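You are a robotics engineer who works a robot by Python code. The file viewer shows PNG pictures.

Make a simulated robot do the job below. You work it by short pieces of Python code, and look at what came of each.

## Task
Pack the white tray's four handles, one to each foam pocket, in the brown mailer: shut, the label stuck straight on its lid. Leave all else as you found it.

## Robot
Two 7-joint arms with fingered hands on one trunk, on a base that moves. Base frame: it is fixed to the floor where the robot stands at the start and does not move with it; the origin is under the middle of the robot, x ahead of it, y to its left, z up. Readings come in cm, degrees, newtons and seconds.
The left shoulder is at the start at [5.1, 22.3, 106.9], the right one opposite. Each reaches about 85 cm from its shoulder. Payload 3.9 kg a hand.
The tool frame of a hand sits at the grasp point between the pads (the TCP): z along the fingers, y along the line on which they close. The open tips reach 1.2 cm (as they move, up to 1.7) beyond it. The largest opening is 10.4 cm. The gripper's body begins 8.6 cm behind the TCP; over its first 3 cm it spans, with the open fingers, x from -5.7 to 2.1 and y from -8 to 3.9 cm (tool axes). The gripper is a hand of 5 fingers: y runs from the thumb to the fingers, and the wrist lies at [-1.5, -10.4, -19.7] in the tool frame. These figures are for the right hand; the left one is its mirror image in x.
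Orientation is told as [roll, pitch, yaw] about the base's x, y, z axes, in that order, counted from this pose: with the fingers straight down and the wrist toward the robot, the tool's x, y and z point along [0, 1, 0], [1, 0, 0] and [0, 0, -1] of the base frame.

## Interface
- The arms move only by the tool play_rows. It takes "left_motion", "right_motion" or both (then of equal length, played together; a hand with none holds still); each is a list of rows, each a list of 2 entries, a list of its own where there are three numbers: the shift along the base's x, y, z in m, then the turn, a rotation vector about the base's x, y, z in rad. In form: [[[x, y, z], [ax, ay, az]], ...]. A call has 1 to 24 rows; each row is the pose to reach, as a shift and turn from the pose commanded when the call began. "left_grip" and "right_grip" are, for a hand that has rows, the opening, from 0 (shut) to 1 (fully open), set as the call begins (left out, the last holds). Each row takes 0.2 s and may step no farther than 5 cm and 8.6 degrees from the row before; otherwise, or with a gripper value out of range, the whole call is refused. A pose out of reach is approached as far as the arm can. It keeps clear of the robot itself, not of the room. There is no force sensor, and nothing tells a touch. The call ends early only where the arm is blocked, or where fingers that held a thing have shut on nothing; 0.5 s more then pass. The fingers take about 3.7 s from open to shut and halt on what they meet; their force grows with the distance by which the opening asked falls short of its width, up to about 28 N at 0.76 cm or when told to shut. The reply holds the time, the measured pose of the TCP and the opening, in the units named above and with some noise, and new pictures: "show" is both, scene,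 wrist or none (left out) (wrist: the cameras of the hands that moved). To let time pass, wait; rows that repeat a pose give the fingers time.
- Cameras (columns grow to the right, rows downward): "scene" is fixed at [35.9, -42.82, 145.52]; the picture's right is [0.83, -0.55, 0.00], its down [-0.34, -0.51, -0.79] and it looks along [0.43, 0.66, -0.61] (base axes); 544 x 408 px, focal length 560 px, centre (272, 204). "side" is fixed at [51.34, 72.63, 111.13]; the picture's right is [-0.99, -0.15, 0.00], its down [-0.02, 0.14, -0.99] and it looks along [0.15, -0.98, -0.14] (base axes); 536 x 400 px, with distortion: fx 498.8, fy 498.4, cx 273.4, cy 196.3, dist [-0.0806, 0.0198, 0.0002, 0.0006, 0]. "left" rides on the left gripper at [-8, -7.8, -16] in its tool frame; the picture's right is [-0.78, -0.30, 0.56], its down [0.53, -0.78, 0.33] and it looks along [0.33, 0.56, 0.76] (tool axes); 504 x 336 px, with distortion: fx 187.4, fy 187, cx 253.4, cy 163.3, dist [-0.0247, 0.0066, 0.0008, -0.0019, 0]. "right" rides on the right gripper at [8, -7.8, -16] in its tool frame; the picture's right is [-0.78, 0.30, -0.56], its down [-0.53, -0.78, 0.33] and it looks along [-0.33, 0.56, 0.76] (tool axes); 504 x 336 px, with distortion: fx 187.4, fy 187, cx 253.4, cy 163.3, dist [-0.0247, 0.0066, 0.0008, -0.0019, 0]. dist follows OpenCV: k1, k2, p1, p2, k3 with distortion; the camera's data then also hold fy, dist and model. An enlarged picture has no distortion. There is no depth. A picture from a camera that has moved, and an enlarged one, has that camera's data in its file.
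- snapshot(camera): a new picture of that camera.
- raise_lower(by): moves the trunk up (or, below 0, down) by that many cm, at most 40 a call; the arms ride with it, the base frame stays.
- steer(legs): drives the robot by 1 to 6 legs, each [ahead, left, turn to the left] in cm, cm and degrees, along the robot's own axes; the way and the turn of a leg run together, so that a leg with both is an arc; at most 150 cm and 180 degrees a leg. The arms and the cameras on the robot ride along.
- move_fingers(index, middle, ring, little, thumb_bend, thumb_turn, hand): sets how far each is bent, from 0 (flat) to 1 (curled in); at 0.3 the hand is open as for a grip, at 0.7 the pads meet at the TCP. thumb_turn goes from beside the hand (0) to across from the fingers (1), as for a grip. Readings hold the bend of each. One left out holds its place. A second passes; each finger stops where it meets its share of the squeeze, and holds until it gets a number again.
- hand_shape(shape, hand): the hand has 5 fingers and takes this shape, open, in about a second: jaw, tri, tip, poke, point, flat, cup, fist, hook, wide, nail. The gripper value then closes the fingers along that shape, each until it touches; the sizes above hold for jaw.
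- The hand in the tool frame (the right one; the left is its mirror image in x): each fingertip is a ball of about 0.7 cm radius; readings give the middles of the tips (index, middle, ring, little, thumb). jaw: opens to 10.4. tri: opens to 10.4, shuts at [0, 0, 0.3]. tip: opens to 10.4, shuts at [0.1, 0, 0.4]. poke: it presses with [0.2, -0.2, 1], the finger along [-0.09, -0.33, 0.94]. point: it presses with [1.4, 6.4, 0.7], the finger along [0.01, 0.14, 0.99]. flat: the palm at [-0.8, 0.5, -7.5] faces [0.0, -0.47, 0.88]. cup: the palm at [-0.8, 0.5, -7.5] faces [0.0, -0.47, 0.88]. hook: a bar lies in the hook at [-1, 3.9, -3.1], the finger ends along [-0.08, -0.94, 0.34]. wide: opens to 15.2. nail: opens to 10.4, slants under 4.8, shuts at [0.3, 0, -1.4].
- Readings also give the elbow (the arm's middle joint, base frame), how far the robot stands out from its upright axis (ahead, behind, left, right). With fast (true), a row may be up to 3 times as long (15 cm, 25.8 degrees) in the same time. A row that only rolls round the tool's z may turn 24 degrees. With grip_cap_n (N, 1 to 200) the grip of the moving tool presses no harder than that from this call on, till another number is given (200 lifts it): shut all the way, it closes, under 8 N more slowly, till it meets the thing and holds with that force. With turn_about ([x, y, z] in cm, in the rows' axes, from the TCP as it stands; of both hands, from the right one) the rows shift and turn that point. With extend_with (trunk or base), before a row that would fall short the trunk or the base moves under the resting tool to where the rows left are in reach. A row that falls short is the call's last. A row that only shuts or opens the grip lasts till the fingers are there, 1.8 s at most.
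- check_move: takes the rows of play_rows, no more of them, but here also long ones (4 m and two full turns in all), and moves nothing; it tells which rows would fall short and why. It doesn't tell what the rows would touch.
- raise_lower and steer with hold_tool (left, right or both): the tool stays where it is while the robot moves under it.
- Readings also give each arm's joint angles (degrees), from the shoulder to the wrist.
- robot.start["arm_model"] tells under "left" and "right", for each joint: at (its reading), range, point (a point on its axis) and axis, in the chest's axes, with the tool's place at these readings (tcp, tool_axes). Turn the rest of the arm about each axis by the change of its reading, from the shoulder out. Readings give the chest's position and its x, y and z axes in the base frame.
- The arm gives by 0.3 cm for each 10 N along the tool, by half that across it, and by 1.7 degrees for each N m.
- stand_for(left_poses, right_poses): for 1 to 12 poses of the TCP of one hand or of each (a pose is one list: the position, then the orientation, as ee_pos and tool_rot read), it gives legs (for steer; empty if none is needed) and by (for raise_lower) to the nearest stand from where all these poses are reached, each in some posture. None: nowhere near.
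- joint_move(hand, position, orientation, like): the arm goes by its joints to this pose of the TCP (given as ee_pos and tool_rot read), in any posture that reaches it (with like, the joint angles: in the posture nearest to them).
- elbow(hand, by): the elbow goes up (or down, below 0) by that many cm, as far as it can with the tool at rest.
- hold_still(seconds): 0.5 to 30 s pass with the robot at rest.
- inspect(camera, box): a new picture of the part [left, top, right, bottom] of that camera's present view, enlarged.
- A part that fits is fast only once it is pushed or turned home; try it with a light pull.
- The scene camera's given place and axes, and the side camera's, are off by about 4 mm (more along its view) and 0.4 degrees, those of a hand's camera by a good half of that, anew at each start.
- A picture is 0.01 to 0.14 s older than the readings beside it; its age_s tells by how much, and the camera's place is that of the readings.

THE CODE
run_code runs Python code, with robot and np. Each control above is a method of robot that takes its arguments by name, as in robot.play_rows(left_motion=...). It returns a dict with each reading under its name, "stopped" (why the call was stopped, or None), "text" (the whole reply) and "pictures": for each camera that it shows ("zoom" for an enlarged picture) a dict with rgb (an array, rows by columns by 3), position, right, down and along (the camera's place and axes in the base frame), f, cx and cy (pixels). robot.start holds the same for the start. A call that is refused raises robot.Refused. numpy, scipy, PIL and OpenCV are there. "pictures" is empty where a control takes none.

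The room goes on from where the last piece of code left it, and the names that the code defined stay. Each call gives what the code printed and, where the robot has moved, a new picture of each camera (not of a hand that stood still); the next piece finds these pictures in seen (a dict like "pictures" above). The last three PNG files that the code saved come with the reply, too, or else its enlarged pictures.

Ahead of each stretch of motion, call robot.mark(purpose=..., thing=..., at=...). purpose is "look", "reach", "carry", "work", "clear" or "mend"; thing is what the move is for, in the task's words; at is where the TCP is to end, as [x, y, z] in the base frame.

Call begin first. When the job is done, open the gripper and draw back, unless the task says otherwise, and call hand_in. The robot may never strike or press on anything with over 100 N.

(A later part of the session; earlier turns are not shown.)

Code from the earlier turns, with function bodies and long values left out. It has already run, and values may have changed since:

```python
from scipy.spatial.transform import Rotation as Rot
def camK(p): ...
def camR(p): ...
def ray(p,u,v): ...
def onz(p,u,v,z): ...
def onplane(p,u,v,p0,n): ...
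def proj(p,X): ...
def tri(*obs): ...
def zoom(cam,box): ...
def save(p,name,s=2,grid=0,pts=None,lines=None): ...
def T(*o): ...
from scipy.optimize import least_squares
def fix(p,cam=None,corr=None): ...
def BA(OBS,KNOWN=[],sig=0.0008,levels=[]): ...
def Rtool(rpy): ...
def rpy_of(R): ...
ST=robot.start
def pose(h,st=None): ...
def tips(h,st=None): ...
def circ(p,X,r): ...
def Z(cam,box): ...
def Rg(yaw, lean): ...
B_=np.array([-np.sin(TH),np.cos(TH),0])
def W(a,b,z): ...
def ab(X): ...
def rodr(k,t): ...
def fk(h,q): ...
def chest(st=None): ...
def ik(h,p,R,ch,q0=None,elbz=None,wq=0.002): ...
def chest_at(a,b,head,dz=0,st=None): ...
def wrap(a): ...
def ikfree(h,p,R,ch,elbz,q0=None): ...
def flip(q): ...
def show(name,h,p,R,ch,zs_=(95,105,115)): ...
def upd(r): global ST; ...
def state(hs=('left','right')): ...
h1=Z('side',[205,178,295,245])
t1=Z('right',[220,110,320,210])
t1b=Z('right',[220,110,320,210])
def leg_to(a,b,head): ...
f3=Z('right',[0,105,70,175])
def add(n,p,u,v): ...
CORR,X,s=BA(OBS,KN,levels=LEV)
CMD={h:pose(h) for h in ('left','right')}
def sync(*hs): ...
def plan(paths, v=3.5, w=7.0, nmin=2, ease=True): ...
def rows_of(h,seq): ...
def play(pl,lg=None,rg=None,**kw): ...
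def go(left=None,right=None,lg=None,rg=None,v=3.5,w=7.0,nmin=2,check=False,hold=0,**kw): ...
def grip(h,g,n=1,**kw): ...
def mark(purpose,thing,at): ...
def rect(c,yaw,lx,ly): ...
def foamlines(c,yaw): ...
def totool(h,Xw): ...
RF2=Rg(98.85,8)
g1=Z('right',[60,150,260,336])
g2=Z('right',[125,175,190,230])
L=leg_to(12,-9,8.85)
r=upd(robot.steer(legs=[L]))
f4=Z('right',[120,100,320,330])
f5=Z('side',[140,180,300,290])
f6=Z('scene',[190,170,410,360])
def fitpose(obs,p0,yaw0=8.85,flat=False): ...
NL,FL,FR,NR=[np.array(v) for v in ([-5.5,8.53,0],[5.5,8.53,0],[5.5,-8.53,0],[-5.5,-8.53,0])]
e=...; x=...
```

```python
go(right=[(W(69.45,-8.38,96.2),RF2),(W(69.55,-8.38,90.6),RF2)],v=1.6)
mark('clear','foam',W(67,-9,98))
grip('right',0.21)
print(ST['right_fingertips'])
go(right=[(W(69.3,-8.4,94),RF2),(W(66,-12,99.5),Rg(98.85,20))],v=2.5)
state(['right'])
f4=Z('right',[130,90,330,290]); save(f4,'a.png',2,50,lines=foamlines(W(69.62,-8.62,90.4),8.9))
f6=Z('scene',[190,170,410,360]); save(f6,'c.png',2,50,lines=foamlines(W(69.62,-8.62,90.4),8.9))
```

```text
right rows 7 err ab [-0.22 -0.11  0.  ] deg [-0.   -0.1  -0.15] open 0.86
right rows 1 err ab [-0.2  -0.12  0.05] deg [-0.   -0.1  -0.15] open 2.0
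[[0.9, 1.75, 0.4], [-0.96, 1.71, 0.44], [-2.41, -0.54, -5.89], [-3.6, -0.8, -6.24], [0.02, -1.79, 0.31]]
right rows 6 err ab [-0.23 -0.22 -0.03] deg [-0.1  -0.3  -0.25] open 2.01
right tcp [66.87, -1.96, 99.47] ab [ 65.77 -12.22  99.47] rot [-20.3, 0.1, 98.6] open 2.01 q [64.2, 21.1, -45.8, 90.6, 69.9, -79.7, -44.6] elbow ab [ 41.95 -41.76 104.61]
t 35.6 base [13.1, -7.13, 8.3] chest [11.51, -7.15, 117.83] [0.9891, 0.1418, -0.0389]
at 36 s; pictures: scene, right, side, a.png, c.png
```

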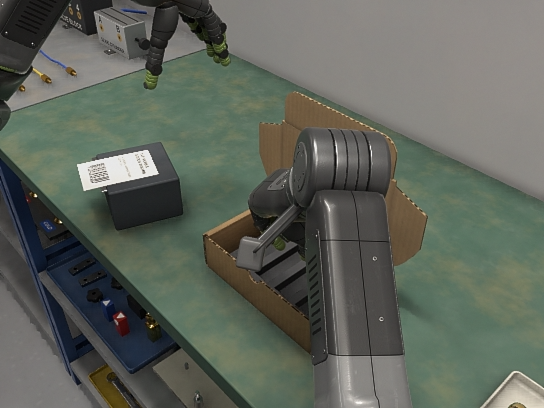

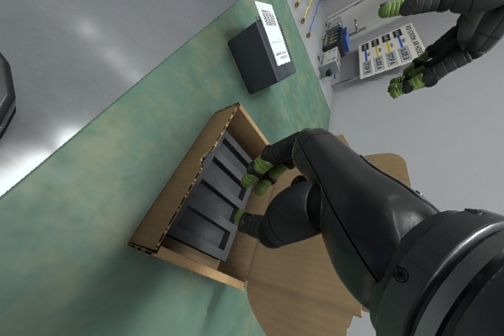

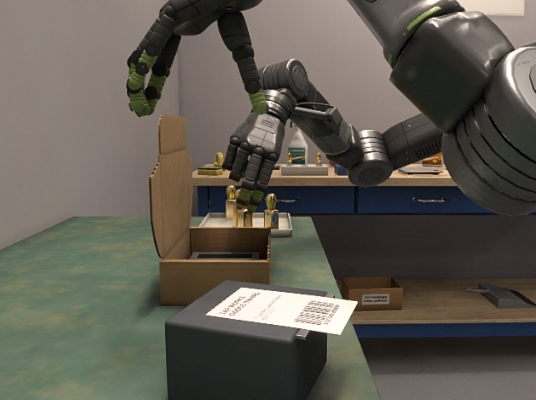

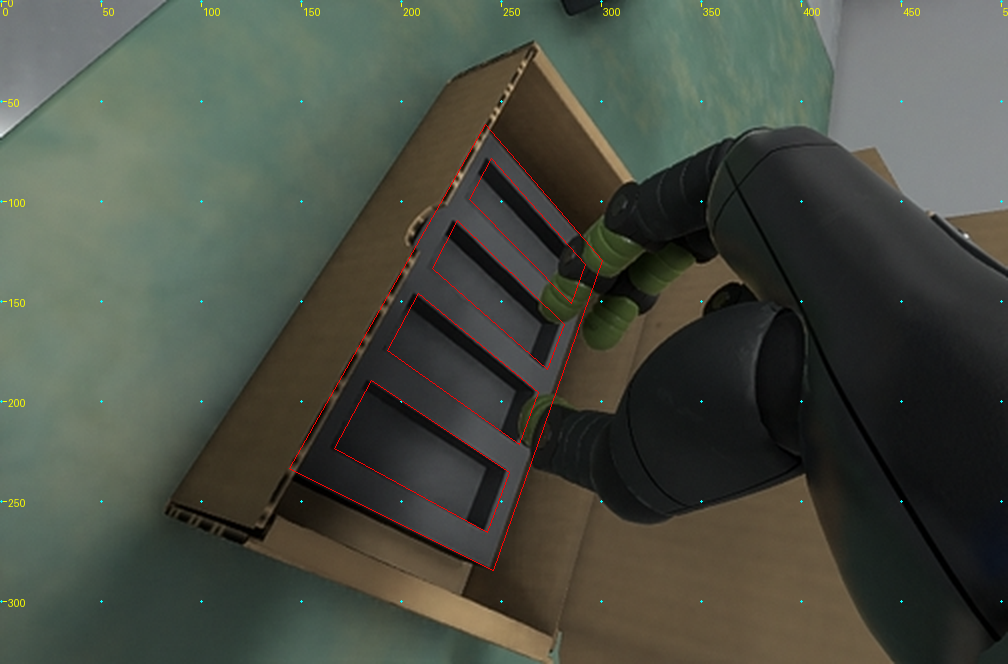

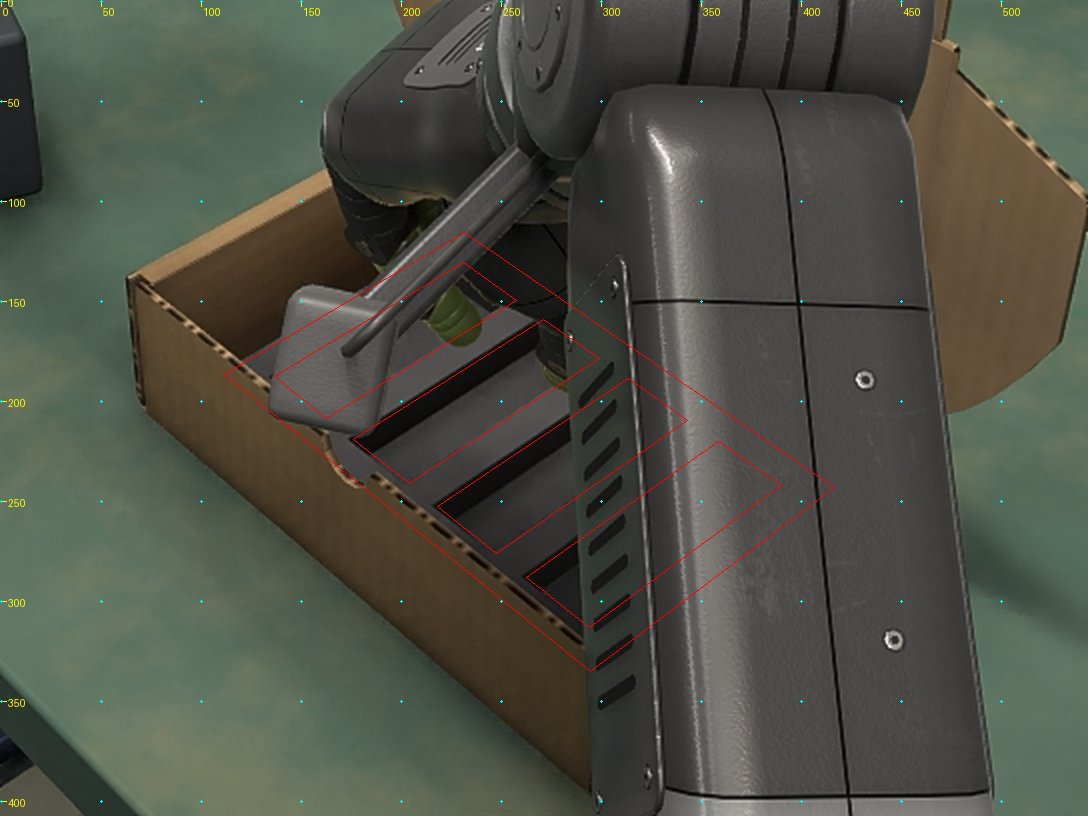

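```python
F=lambda p: fix(p['raw'])
h1,t1,t1b,f3=[dict(F(p),raw=p['raw']) for p in (h1,t1,t1b,f3)]
for n,o in [('H1',[(h1,787,238),(t1,497,148),(g2,620,255)]),('H2',[(h1,481,236),(t1,570,166),(f3,320,280)]),('H3',[(h1,412,187),(t1b,617,322),(g1,608,508)]),('H4',[(h1,314,138),(t1,668,485)])]:
    Xk,e=T(*o); print(n,ab(Xk),e)
def edge(p,a,b,z):
    A=ab(onz(p,a[0]/2,a[1]/2,z));B=ab(onz(p,b[0]/2,b[1]/2,z)); d=B-A
    print(A,B,'len %.2f ang %.1f'%(np.linalg.norm(d),np.degrees(np.arctan2(d[1],d[0]))))
edge(g2,(271,276),(342,474),88.5); edge(g2,(375,215),(458,440),92.8)
edge(f3,(125,520),(466,528),88.5); edge(f3,(105,447),(497,458),92.8)
edge(t1,(511,481),(517,527),88.5); edge(t1b,(454,333),(470,375),88.5); edge(t1,(329,187),(360,224),88.5)
Xk,e=T((h1,787,238),(t1,497,148),(g2,620,255))
for n,uv in [('top',(787,181)),('L',(728,238)),('R',(846,238)),('neck',(787,372)),('shoulder',(702,392)),('shR',(873,392))]: print(n,ab(onplane(h1,uv[0]/2,uv[1]/2,Xk,B_)))
Xk,e=T((h1,314,138),(t1,668,485))
for n,uv in [('top',(314,86)),('bot',(258,498))]: print(n,ab(onplane(h1,uv[0]/2,uv[1]/2,Xk+(B_ if n=='bot' else 0),B_)))
```

```text
H1 [ 62.28 -41.1   95.95] [0.12, 0.12, 0.08]
H2 [ 67.86 -41.49  95.94] [0.07, 0.08, 0.03]
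H3 [ 69.49 -48.35  95.98] [0.12, 0.22, 0.27]
H4 [ 72.12 -55.58  96.01] [0.01, 0.01]
[ 60.67 -41.23  88.5 ] [ 62.47 -42.7   88.5 ] len 2.32 ang -39.3
[ 60.71 -41.14  92.8 ] [ 62.52 -42.6   92.8 ] len 2.33 ang -38.9
[ 67.6  -43.07  88.5 ] [ 69.5  -41.64  88.5 ] len 2.38 ang 37.1
[ 67.56 -43.03  92.8 ] [ 69.42 -41.55  92.8 ] len 2.38 ang 38.5
[ 71.24 -54.74  88.5 ] [ 71.15 -56.92  88.5 ] len 2.18 ang -92.3
[ 68.34 -47.48  88.5 ] [ 69.11 -49.48  88.5 ] len 2.15 ang -68.8
[ 60.96 -40.98  88.5 ] [ 62.64 -42.5   88.5 ] len 2.26 ang -42.1
top [ 62.36 -41.1   97.07]
L [ 63.42 -41.1   96.04]
R [ 61.3  -41.1   96.04]
neck [ 62.36 -41.1   93.59]
shoulder [ 63.89 -41.1   93.22]
shR [ 60.81 -41.1   93.23]
top [ 72.1  -55.58  97.07]
bot [ 73.25 -54.58  88.71]
at 36 s; pictures: none, as the robot has not moved
```

```python
AL=62
def pickpose(a,b,yaw_ab,z=92.05,off=0.76):
    R=Rg(yaw_ab+8.85,-AL); n=-R[:,2].copy(); n[2]=0; n/=np.linalg.norm(n)
    return W(a,b,z)+off*n,R
HP={'H4':(72.3,-55.7,-2.3),'H3':(69.65,-48.2,21.2),'H2':(67.8,-41.4,37.8),'H1':(62.33,-41.05,50.8)}
ch=chest_at(21,-11,8.3)
for k,v in HP.items(): show(k,'right',*pickpose(*v),ch,(104,110))
show('H1b','right',*pickpose(62.33,-41.05,-39.2),ch,(104,110))
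for b in (-2.6,-14.6): show('place','right',W(70.4,b,91.9),Rg(98.85,28),ch,(104,))
p,R=pickpose(*HP['H4'])
pre=p+W(-9,2,10.5)
from scipy.spatial.transform import Slerp
def slerp(Ra,Rb,t): return Slerp([0,1],Rot.from_matrix([Ra,Rb]))(t).as_matrix()
path=[(W(64,-30,104),slerp(CMD['right'][1],R,.42)),(pre,R)]
pl=go(right=path,check=True)
```

```text
H4 [ 37.  58. -24.  50. 130. -70. -16.] [-50.  70. 164.] 0.0 elb [ 34. -61. 104.]
H4 [ 58.  67. -72.  50. 164. -62. -29.] [-16.  62. 151.] 0.0 elb [ 35. -63. 110.]
H3 [ 47.  51. -33.  45. 127. -87. -23.] [-53.  87. 157.] 0.0 elb [ 39. -58. 104.]
H3 [ 67.  59. -83.  45. 161. -79. -34.] [-19.  79. 146.] 0.0 elb [ 40. -60. 110.]
H2 [ 53.  46. -42.  48. 127. -94. -26.] [-53.  94. 154.] 0.0 elb [ 42. -56. 104.]
H2 [ 71.  52. -88.  48. 158. -85. -37.] [-22.  85. 143.] 0.0 elb [ 43. -58. 110.]
H1 [  51.   49.  -45.   54.  129. -101.  -29.] [-51. 101. 151.] 0.0 elb [ 41. -57. 104.]
H1 [ 70.  54. -86.  55. 153. -92. -40.] [-27.  92. 140.] 0.0 elb [ 42. -59. 110.]
H1b [ 108.   92. -147.  129.  -36.  -32. -175.] [144.  32.   5.] 0.02 elb [ 23. -66. 116.]
H1b [ 108.   92. -147.  129.  -36.  -32. -175.] [144.  32.   5.] 0.01 elb [ 23. -66. 116.]
place [ 66.  16. -71.  96.  54. -59. -25.] [-126.   59.  155.] 0.0 elb [ 52. -41. 104.]
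place [ 61.  34. -64. 106.  63. -58. -36.] [-117.   58.  144.] 0.0 elb [ 47. -50. 104.]
19 rows; every row is in reach
right fingertips at the last pose, as now bent (base frame): [[72.5, -43.2, 103.1], [72.6, -44.0, 101.6], [70.8, -50.2, 102.9], [70.9, -51.4, 102.2], [68.9, -44.1, 102.4]]
at 36 s; pictures: scene, side
```

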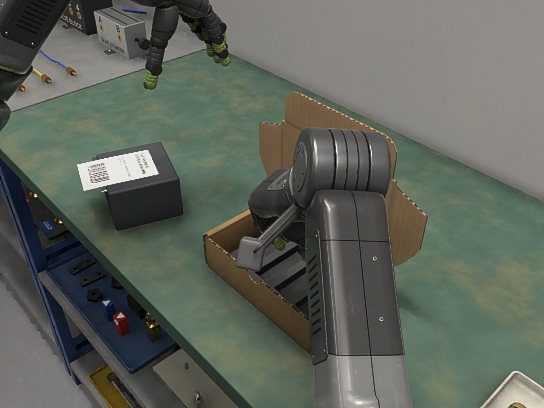

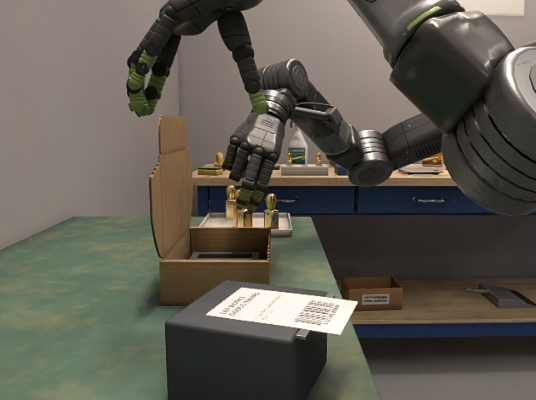

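```python
def handspheres(h='right',g=2.2):
    t=(g-2.2)/8.0
    S=[(.85,g/2+.7,.4,.75),(.95,2.5+2.7*t,-.9,.8),(1.2,2.85+1.6*t,-3.7,.95),(1.1,2.7+2.1*t,-2.3,.85),(1.2,1.2,-7.3,1.3),(1.2,2+.8*t,-5.5,1.05),
       (-.9,g/2+.7,.4,.75),(-.95,2.8+2.9*t,-.8,.8),(-1,3.5+2*t,-3.6,.95),(-1,3.15+2.4*t,-2.2,.85),(-1,1.5,-7.3,1.3),
       (-3,2.5,-3.6,1.1),(-4.5,2.2,-4.7,1.1),(-2.8,0,-4.3,1),(-4,0,-5.2,1),(-4.5,.5,-8,1.4),(-1.5,-1.5,-10.5,3.6),(-1.5,-5.5,-13.5,4.2),(-1.5,-10.4,-19.7,5),
       (0,-g/2-.75,.35,.78),(0,-2.9-2.5*t,-1.4,.95),(0,-3.3-1.8*t,-3,1.0),(0,-3.6-1.2*t,-4.6,1.3),(0,-3.4-.6*t,-8,1.9),(8,-7.8,-16.5,2.5),(4.5,-7.8,-16,1)]
    S=np.array(S)
    if h=='left': S[:,0]*=-1
    return S
OB={'table':([52.6,-62.4,80],[114,70,88.2]),'front':([62.3,-19.5,88],[62.6,2.33,94.16]),'wallL':([62.3,1.33,88],[76.25,2.33,94.16]),'wallR':([62.3,-19.5,88],[76.25,-18.55,94.16]),
'lid':([75.85,-18.3,88],[76.3,1.1,113]),'wings':([75.9,-23.2,94.3],[76.4,5.9,106.8])}
for k,v in HP.items(): OB[k]=([v[0]-1.5,v[1]-1.5,88],[v[0]+1.5,v[1]+1.5,97.1])
def clear(seq,h='right',g=2.2,extra=None,skip=(),lim=2.5):
    S=handspheres(h,g)
    if extra is not None: S=np.r_[S,extra]
    out={}
    for i,(p,R) in enumerate(seq):
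        C=ab(p+S[:,:3]@R.T)
        for k,(lo,hi) in OB.items():
            if k in skip: continue
            d=np.linalg.norm(np.maximum(0,np.maximum(np.array(lo)-C,C-np.array(hi))),axis=1)-S[:,3]
            j=d.argmin()
            if d[j]<lim and (k not in out or d[j]<out[k][0]): out[k]=(round(float(d[j]),2),i,S[j,:3].round(1).tolist())
    return out
c=clear(pl['right'],g=5); print(c)
if all(v[0]>1.0 for v in c.values()):
    mark('reach','handle',p)
    play(pl,rg=0.48)
    state(['right'])
    u1=Z('right',[130,70,330,270]); save(u1,'a.png',2,50)
    L=leg_to(21,-11,8.3); L[2]=0.0; print(L)
    r=upd(robot.steer(legs=[L])); state(); sync()
    u2=Z('right',[130,70,330,270]); save(u2,'b.png',2,50)
```

```text
{}
right rows 19 err ab [-0.08  0.01  0.12] deg [-0.1   0.1   0.15] open 4.63
right tcp [70.81, -44.08, 102.67] ab [ 63.19 -54.45 102.67] rot [61.9, 0.1, 6.7] open 4.63 q [37.6, 56.4, -2.4, 60.8, 110.2, -79.4, 3.5] elbow ab [ 25.65 -58.61 104.17]
t 40.3 base [13.1, -7.13, 8.3] chest [11.46, -7.29, 117.79] [0.9892, 0.1418, -0.038]
[9.17109514076987, -1.8515256547746346, 0.0]
left tcp [75.41, 22.3, 113.2] ab [ 77.94  10.43 113.2 ] rot [0.0, -0.3, 8.4] open 10.37 q [75.2, 28.6, -31.6, 92.2, 42.3, -108.8, 30.3] elbow ab [ 51.96  26.06 111.14]
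right tcp [80.1, -44.5, 102.53] ab [ 72.3  -56.29 102.53] rot [61.9, 0.1, 6.8] open 4.63 q [37.3, 56.5, -2.2, 61.2, 110.3, -79.2, 3.6] elbow ab [ 34.57 -60.55 103.8 ]
t 42.1 base [22.34, -7.48, 8.3] chest [20.61, -7.79, 117.74] [0.9889, 0.1439, -0.0379]
at 42 s; pictures: scene, right, left, side, a.png, b.png
```

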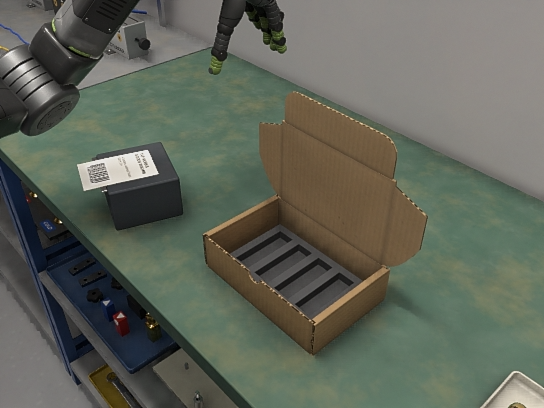

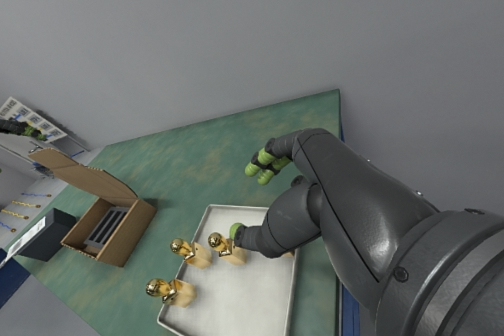

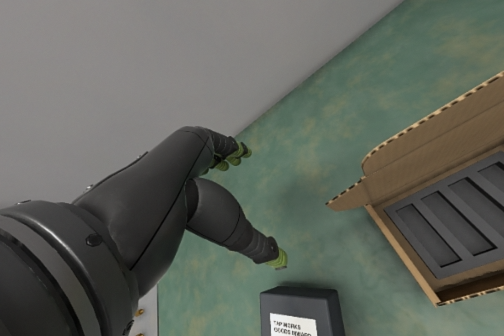

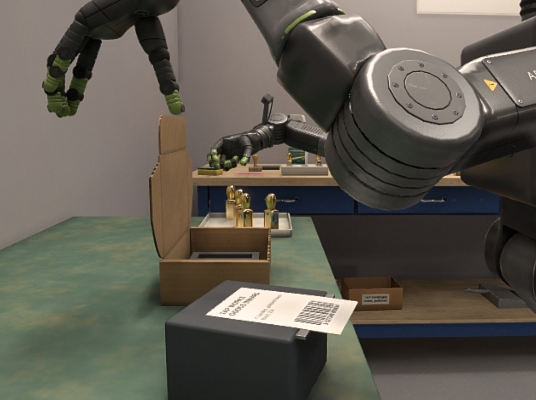

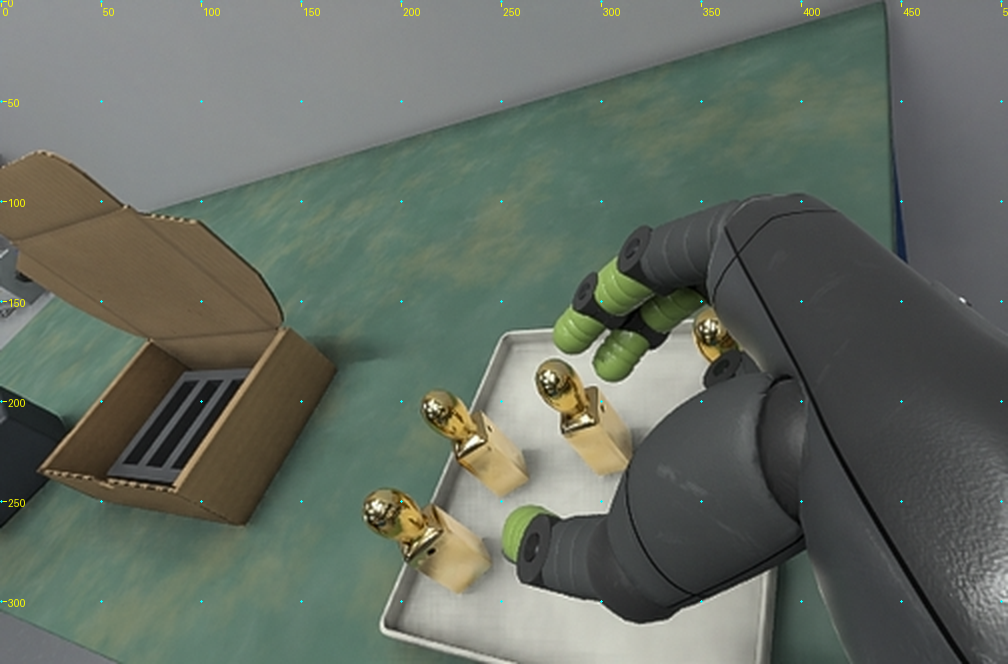

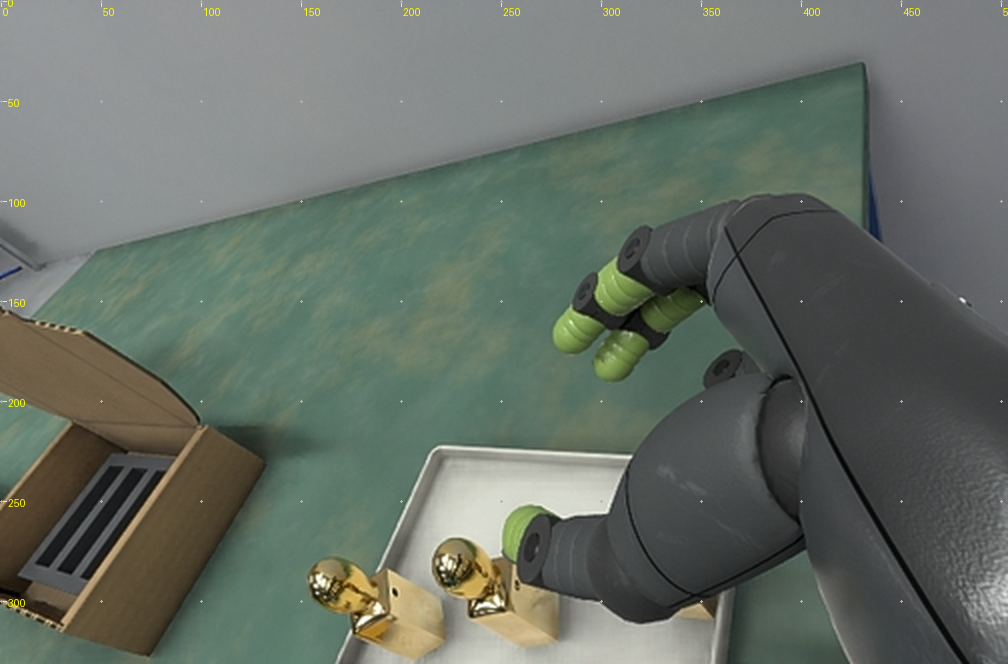

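```python
HW=2.36
def handlelines(p,R,cam=None):
    # p: base centre, R columns: x,y across, z along
    q=np.array([[-1,-1],[1,-1],[1,1],[-1,1],[-1,-1]])*HW/2
    L=[p+np.c_[q,np.full(5,z)]@R.T for z in (0,4.35)]+[p+np.array([[*c,0],[*c,4.35]])@R.T for c in q[:4]]
    if cam is not None: L.append(circ(cam,p+R[:,2]*7.4,1.05))
    return L
def standing(v,cam): return handlelines(W(v[0],v[1],88.55),Rot.from_euler('z',v[2]+8.85,degrees=True).as_matrix(),cam)
u3=Z('right',[135,210,265,320]); save(u3,'a.png',2,50,lines=sum([standing(v,u3) for v in HP.values()],[]))
u4=Z('side',[195,125,300,235]); save(u4,'b.png',2,50,lines=sum([standing(v,u4) for v in HP.values()],[])+[circ(u4,t,.7) for t in tips('right')[[0,1,4]]])
u5=Z('scene',[200,195,390,355]); save(u5,'c.png',2,50,lines=foamlines(W(69.62,-8.62,90.4),8.9))
u6=Z('left',[360,140,504,310])
```

```text
at 42 s; pictures: a.png, b.png, c.png
```

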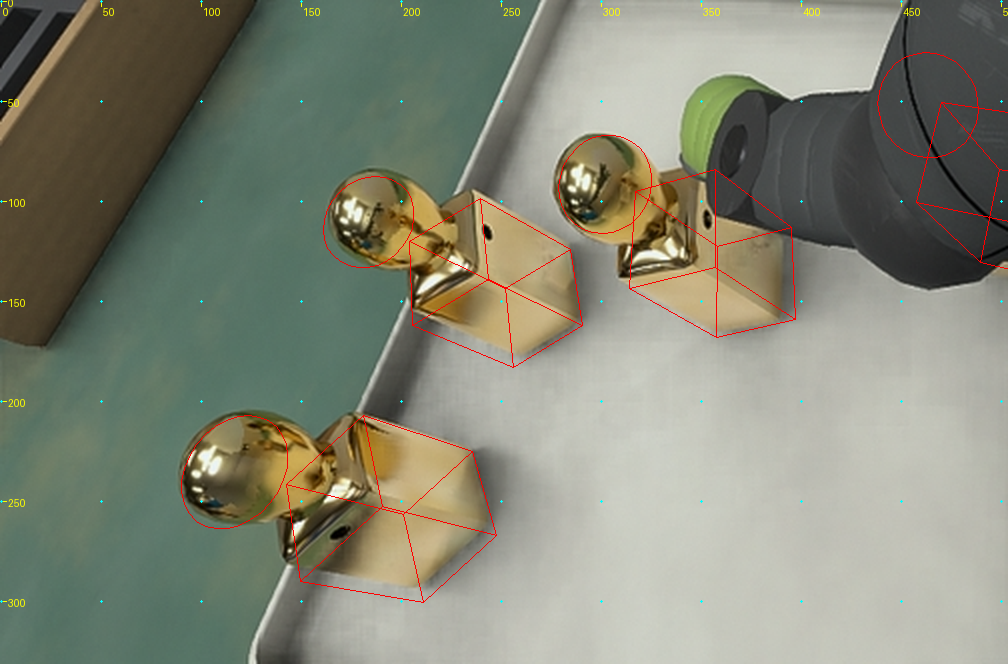

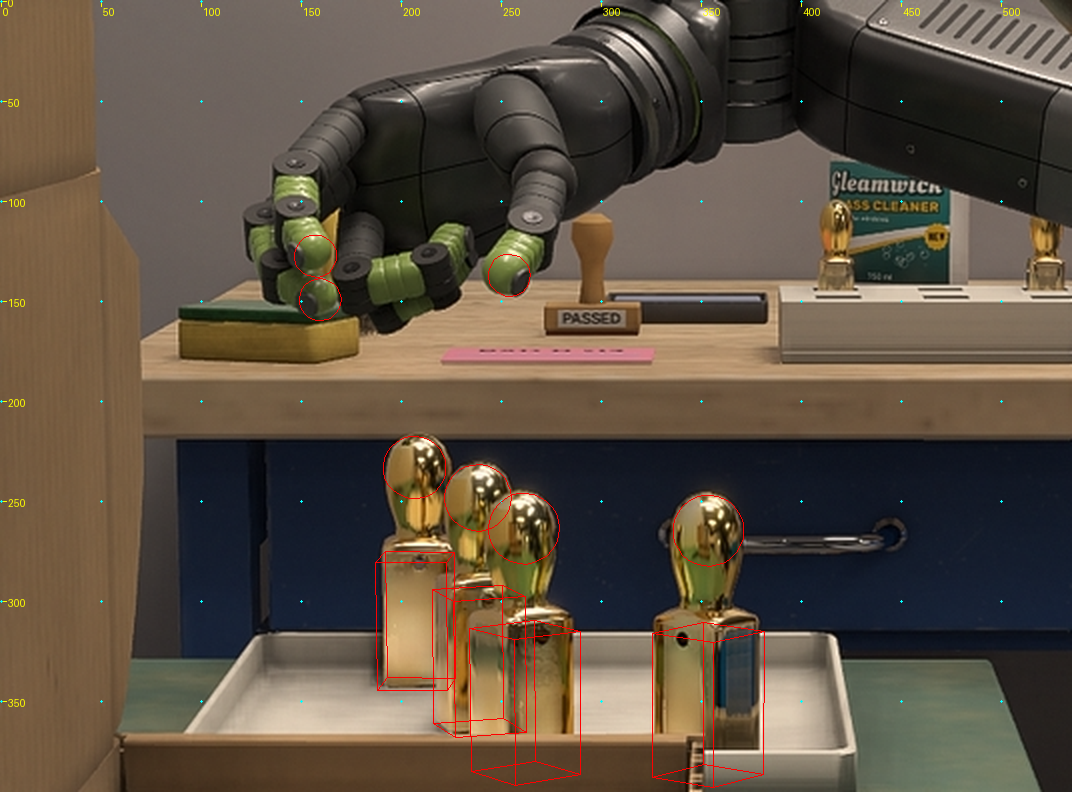

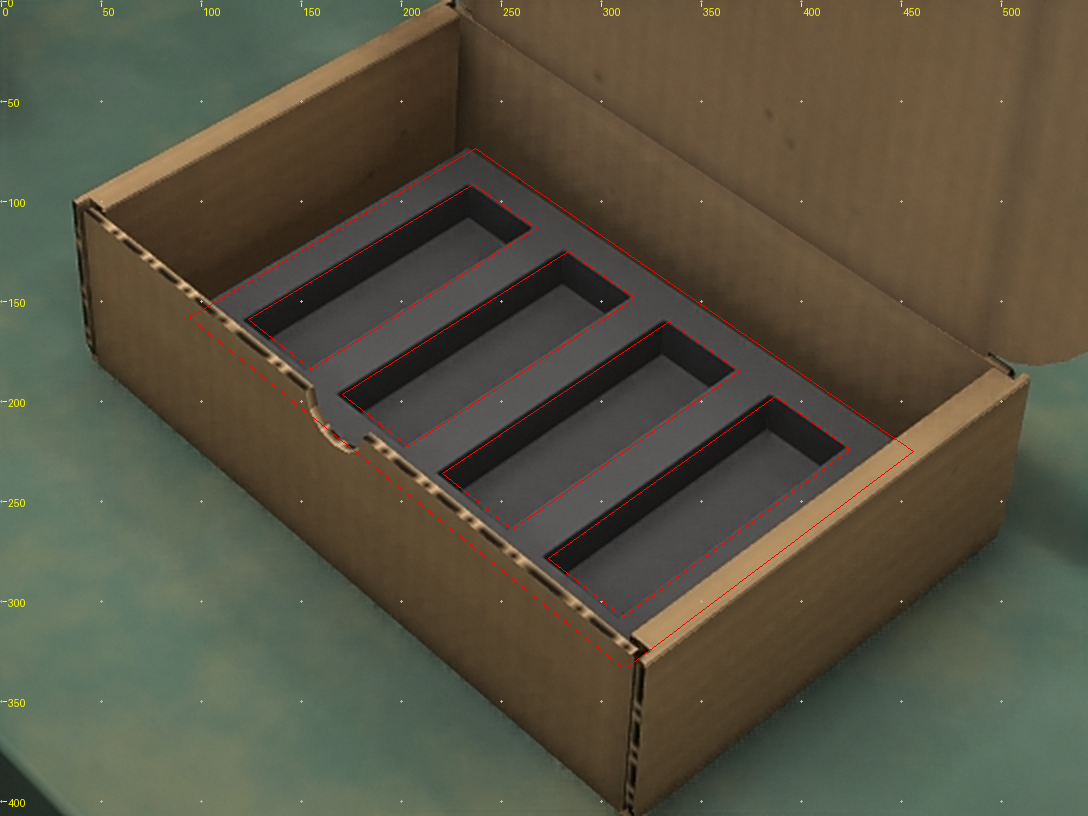

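```python
HW=2.2
for n,o in [('thIP',[(u4,532,217),(u3,733,152)]),('iDIP',[(u4,293,204),(u2,586,291)]),('iPIP',[(u4,296,163),(u2,633,249)])]:
    Xw,e=T(*o); print(n,totool('right',Xw),e)
p,R=pose('right'); print(ST['right_fingertips'])
for uv in [(556,215),(573,185),(566,135),(550,90)]:
    print(totool('right',onplane(u4,uv[0]/2,uv[1]/2,p,R[:,0])))
for uv in [(530,590),(565,592),(597,598),(640,622),(700,595),(790,555)]:
    print(totool('right',onplane(u2,uv[0]/2,uv[1]/2,p,R[:,0])))
S=handspheres('right',4.63)
save(u4,'a.png',2,50,lines=[circ(u4,p+R@s[:3],s[3]) for s in S])
save(u2,'b.png',2,50,lines=[circ(u2,p+R@s[:3],s[3]) for s in S[[0,1,2,4,6,7,11,19,20,21,22,23]]])
```

```text
thIP [ 1.08 -3.96 -1.62] [0.03, 0.03]
iDIP [ 1.93  3.97 -0.98] [0.05, 0.05]
iPIP [ 2.08  4.21 -3.48] [0.01, 0.01]
[[0.84, 3.19, 0.43], [-0.9, 3.19, 0.4], [-2.54, -0.7, -5.5], [-3.65, -0.79, -6.25], [0.0, -3.23, 0.27]]
[-0.   -4.55 -3.54]
[ 0.   -5.   -5.53]
[-0.   -4.52 -8.98]
[  0.    -3.72 -12.22]
[-0.   -4.6  -0.25]
[ 0.   -4.63 -1.96]
[-0.   -4.74 -3.33]
[ 0.   -5.15 -4.99]
[ 0.   -4.62 -6.51]
[-0.   -3.95 -8.42]
at 42 s; pictures: a.png, b.png
```

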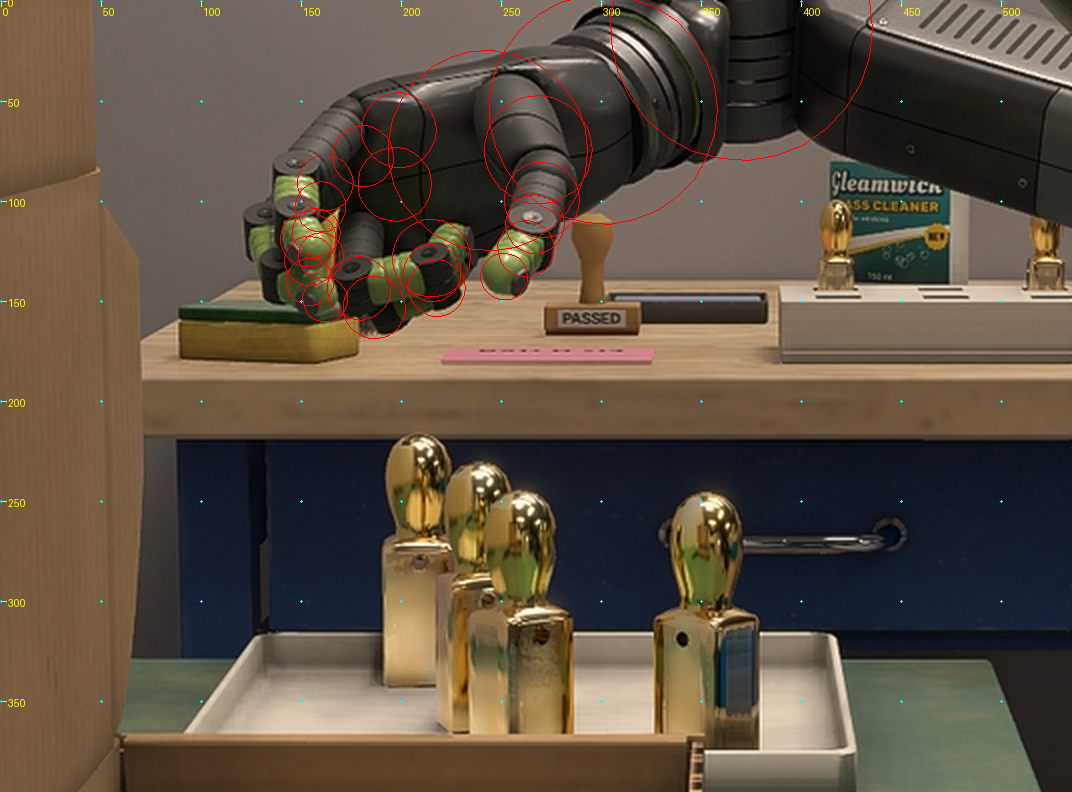

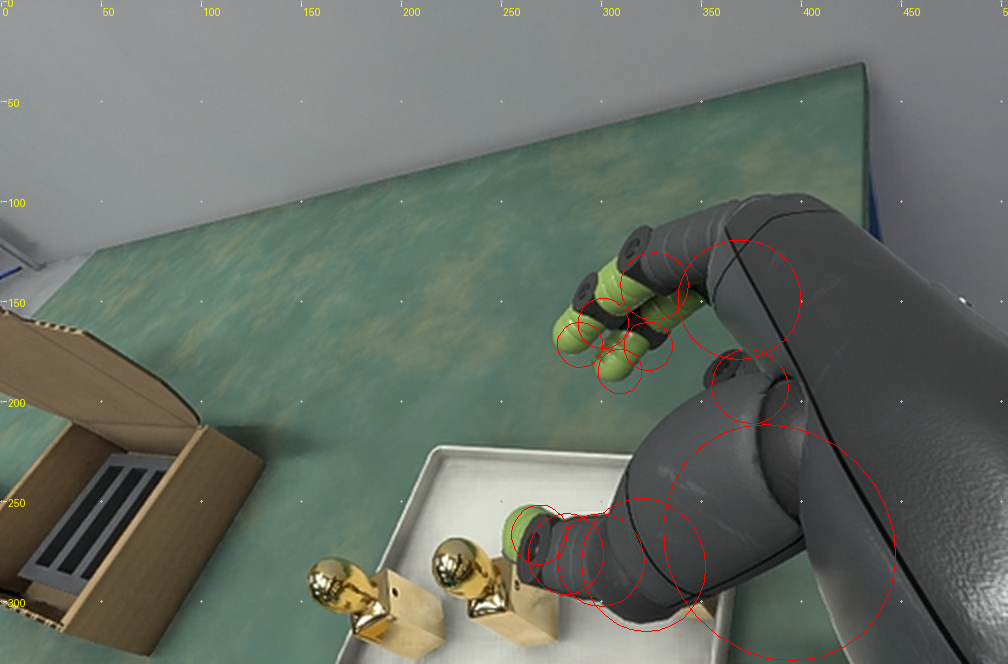

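```python
HP={'H4':(72.17,-55.62,-2.3),'H3':(69.55,-48.12,20),'H2':(67.9,-41.42,37.8),'H1':(62.35,-41.05,50.8)}
def handlelines(p,R,cam=None):
    q=np.array([[-1,-1],[1,-1],[1,1],[-1,1],[-1,-1]])*HW/2
    L=[p+np.c_[q,np.full(5,z)]@R.T for z in (0,4.45)]+[p+np.array([[*c,0],[*c,4.45]])@R.T for c in q[:4]]
    if cam is not None: L.append(circ(cam,p+R[:,2]*7.3,1.05))
    return L
def standing(v,cam): return handlelines(W(v[0],v[1],88.7),Rot.from_euler('z',v[2]+8.85,degrees=True).as_matrix(),cam)
def tipc(cam,h='right'): return [circ(cam,t,.7) for t in tips(h)[[0,1,4]]]
p,R=pickpose(*HP['H4'],z=92.2,off=0.66)
go(right=[(p,R)],v=2.2)
state(['right'])
u3=Z('right',[200,125,310,260]); save(u3,'a.png',2,50,lines=standing(HP['H4'],u3)+tipc(u3))
u4=Z('side',[200,172,280,232]); save(u4,'b.png',2,50,lines=standing(HP['H4'],u4)+tipc(u4))
```

```text
right rows 7 err ab [0.04 0.06 0.12] deg [ 0.1  -0.    0.15] open 4.63
right tcp [79.97, -44.45, 92.32] ab [ 72.18 -56.22  92.32] rot [62.1, 0.0, 6.7] open 4.63 q [32.3, 50.1, -1.1, 52.0, 109.2, -77.7, -10.0] elbow ab [ 34.76 -58.55 100.58]
t 43.8 base [22.32, -7.48, 8.3] chest [20.61, -7.79, 117.73] [0.9889, 0.1439, -0.038]
at 44 s; pictures: scene, right, side, a.png, b.png
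```

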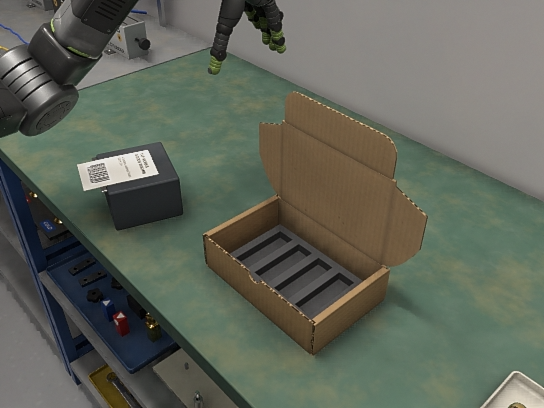

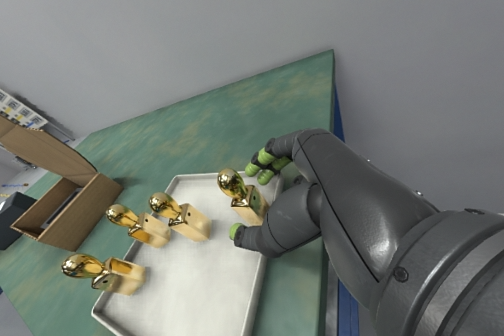

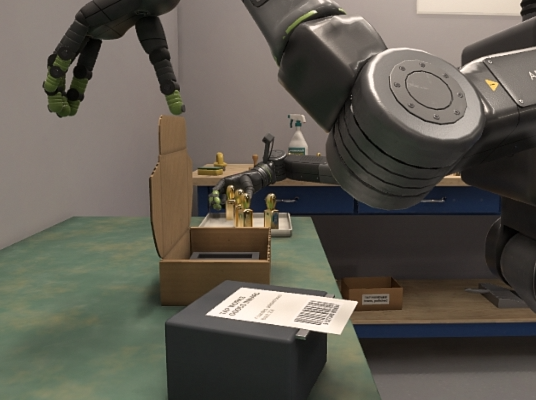

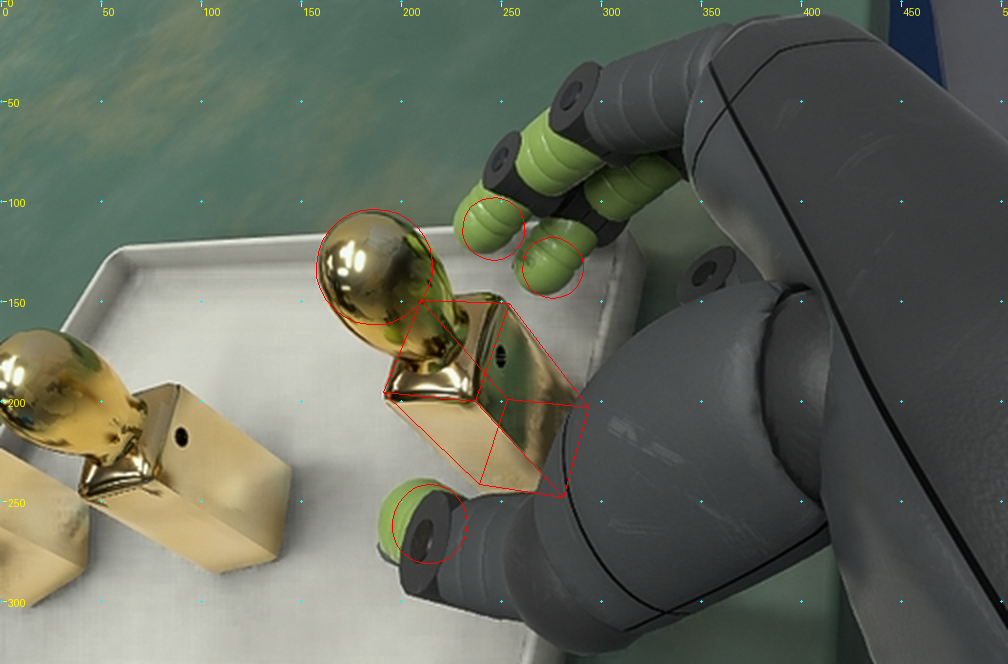

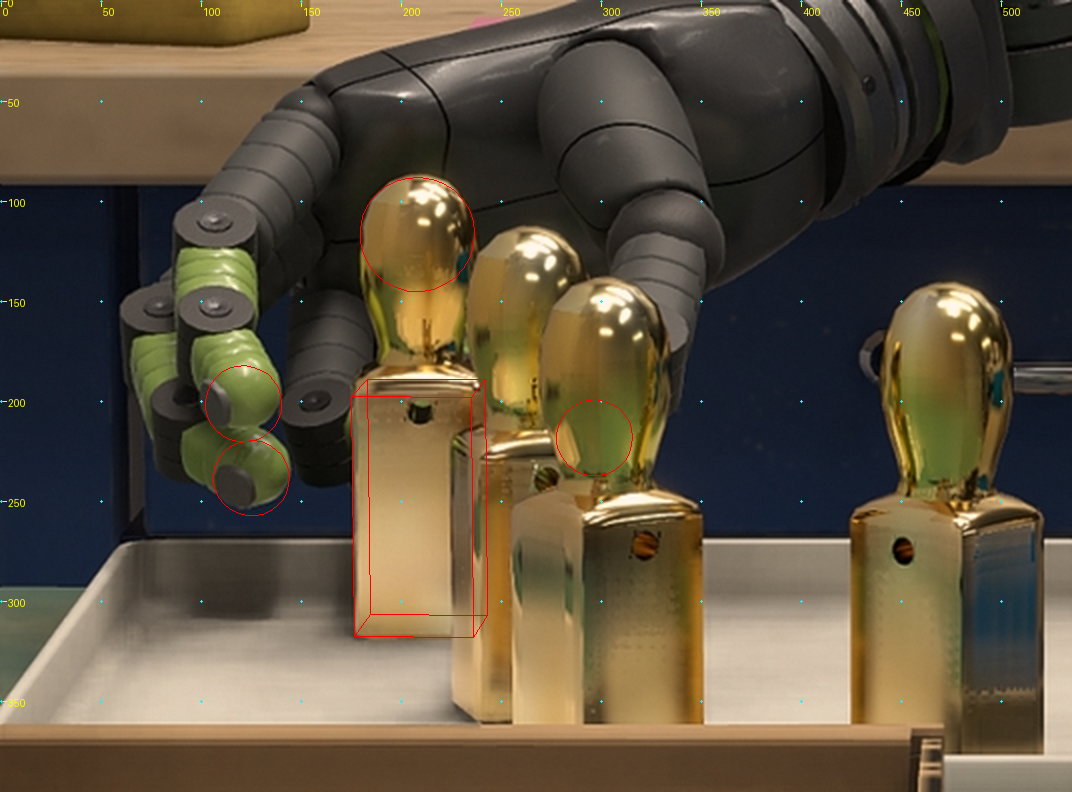

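```python
p,R=CMD['right']; p=p+[0,0,-.35]
play({'right':[(p,R)]*7},rg=0.0,grip_cap_n=18)
print(ST['right_fingertips'],ST['right_opening'])
pg,Rg_=pose('right')
hb=W(HP['H4'][0],HP['H4'][1],88.7); hR=Rot.from_euler('z',HP['H4'][2]+8.85,degrees=True).as_matrix()
INH=((hb-pg)@Rg_,Rg_.T@hR); print(INH)
def held(cam):
    p,R=pose('right'); return handlelines(p+R@INH[0],R@INH[1],cam)
u3=Z('right',[200,125,310,260]); save(u3,'a.png',2,50,lines=held(u3)+tipc(u3))
u4=Z('side',[200,172,280,232]); save(u4,'b.png',2,50,lines=held(u4)+tipc(u4))
```

```text
right rows 7 err ab [ 0.07  0.07 -0.13] deg [ 0.   -0.    0.25] open 1.79
[[0.87, 1.58, 0.42], [-0.93, 1.64, 0.34], [-2.52, -0.7, -6.17], [-3.57, -0.74, -6.65], [-0.02, -1.85, 0.26]] 1.79
(array([-2.39, -0.06,  1.94]), array([[-0.  ,  0.47,  0.88],
       [ 1.  ,  0.  ,  0.  ],
       [-0.  ,  0.88, -0.47]]))
at 46 s; pictures: scene, right, side, a.png, b.png
```

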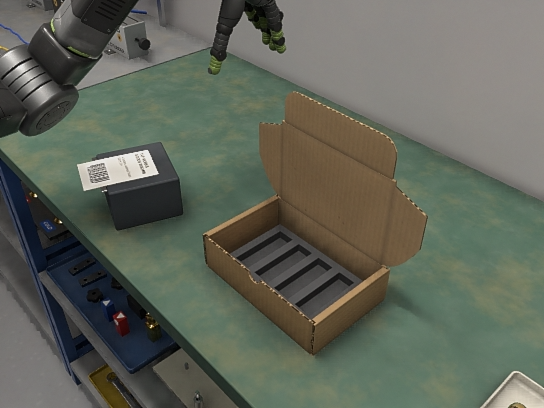

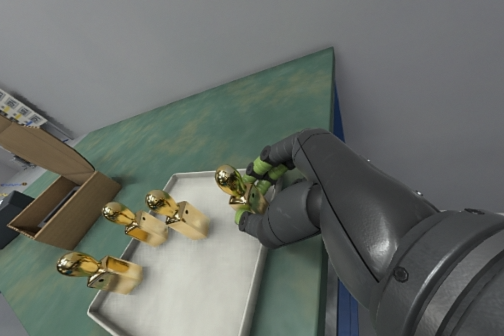

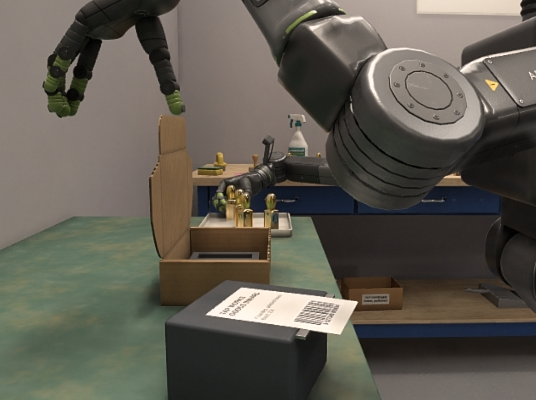

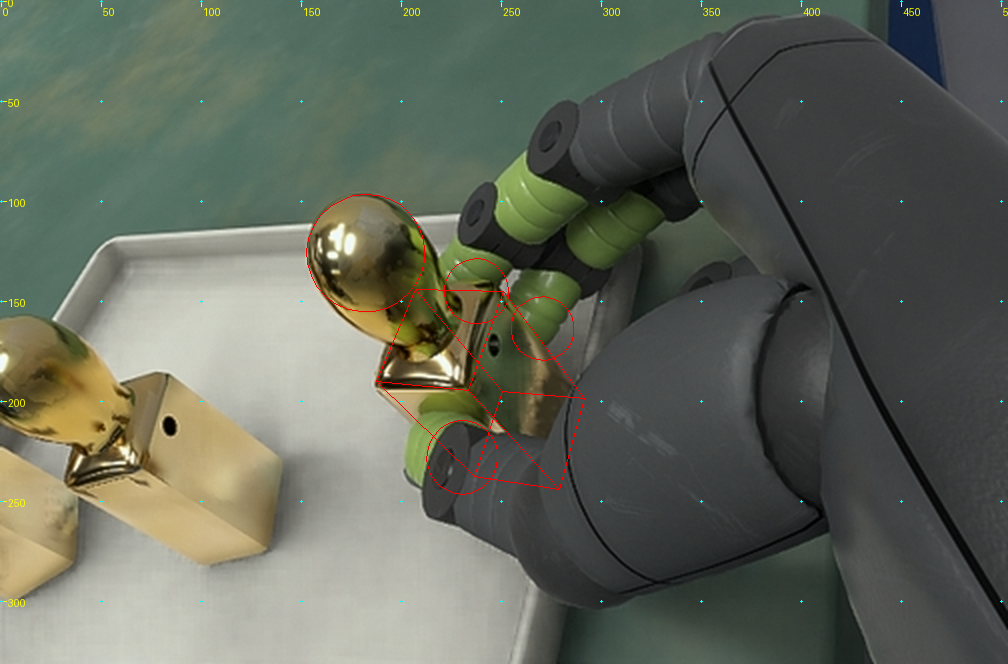

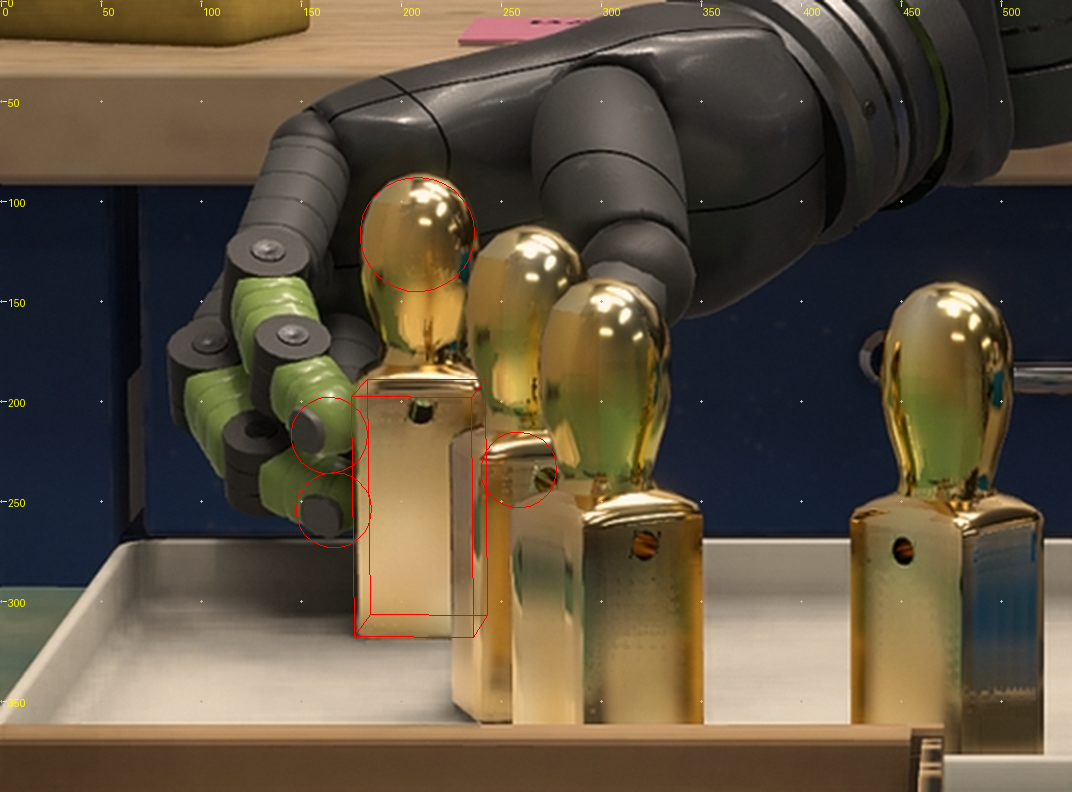

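```python
FOAM=np.array([69.56,-8.58,90.4]); FYAW=8.9
def placepose(k,dz,tilt=5,roll=0,da=0,db=0):
    # k: pocket offset along b; dz: height of the base end's bottom over the foam top
    Rz=Rot.from_euler('z',FYAW,degrees=True).as_matrix()
    Rh=np.array([[0,1,0],[0,0,-1],[-1,0,0.]]).T
    Rh=Rz@Rot.from_euler('y',tilt,degrees=True).as_matrix()@Rot.from_euler('x',roll,degrees=True).as_matrix()@Rh
    base=W(*FOAM)+Rz@[4.33-0.25+da,k+db,HW/2+dz]
    R=Rh@INH[1].T
    return base-R@INH[0],R
def heldspheres():
    return np.array([[*(INH[0]+INH[1][:,2]*s),r] for s,r in ((.8,1.5),(3,1.5),(7.3,1.1))])
p0,R0_=CMD['right']
pp,Rp=placepose(-6,3.6,roll=-3)
print(ab(pp),rpy_of(Rp),ab(Rp[:,2]))
path=[(p0+[0,0,4.5],R0_),(W(69,-50,103),slerp(R0_,Rp,.25)),(W(66.5,-24,102),slerp(R0_,Rp,.85)),(pp+W(-.8,0,2.2),Rp),(pp,Rp)]
pl=plan({'right':path},v=3.2)
c=clear(pl['right'],g=2,extra=heldspheres(),skip=('H4','table')); print(len(pl['right']),c)
if all(v[0]>0.8 for v in c.values()):
    mark('carry','handle',placepose(-6,-.6)[0])
    play(pl); del OB['H4']
    state(['right']); print(ST['right_fingertips'])
    def look_place():
        global v1,v2,v3
        fl=foamlines(W(*FOAM),FYAW)
        v1=Z('right',[170,130,300,270]); save(v1,'a.png',2,50,lines=held(v1)+fl)
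        v2=Z('side',[170,190,280,270]); save(v2,'b.png',2,50,lines=held(v2)+fl)
        v3=Z('left',[400,130,504,280]); save(v3,'c.png',2,50,lines=held(v3)+fl)
    look_place()
```

```text
[ 70.69 -14.48  95.94] [-22.99   3.24  99.18] [ 0.39 -0.05 -0.92]
23 {'H3': (2.16, 6, [-1.7, -0.1, 1.6]), 'H2': (2.3, 10, [-1.7, -0.1, 1.6]), 'lid': (1.5, 22, [-1.7, -0.1, 1.6]), 'wings': (1.55, 22, [-1.7, -0.1, 1.6]), 'wallR': (2.0, 22, [0.0, -1.8, 0.4])}
right rows 23 err ab [ 0.07  0.03 -0.04] deg [ 0.04  0.19 -0.09] open 1.74
right tcp [72.14, -3.39, 95.9] ab [ 70.76 -14.45  95.9 ] rot [-22.8, 3.2, 99.1] open 1.74 q [56.8, 24.1, -46.7, 102.5, 62.9, -79.9, -40.8] elbow ab [ 48.26 -45.42 101.43]
t 51.3 base [22.32, -7.48, 8.3] chest [20.8, -7.48, 117.79] [0.9889, 0.1438, -0.0385]
[[0.87, 1.58, 0.42], [-0.77, 1.7, 0.43], [-2.59, -0.37, -6.54], [-3.69, -0.58, -7.04], [-0.02, -1.85, 0.26]]
at 51 s; pictures: scene, right, side, a.png, b.png, c.png
```

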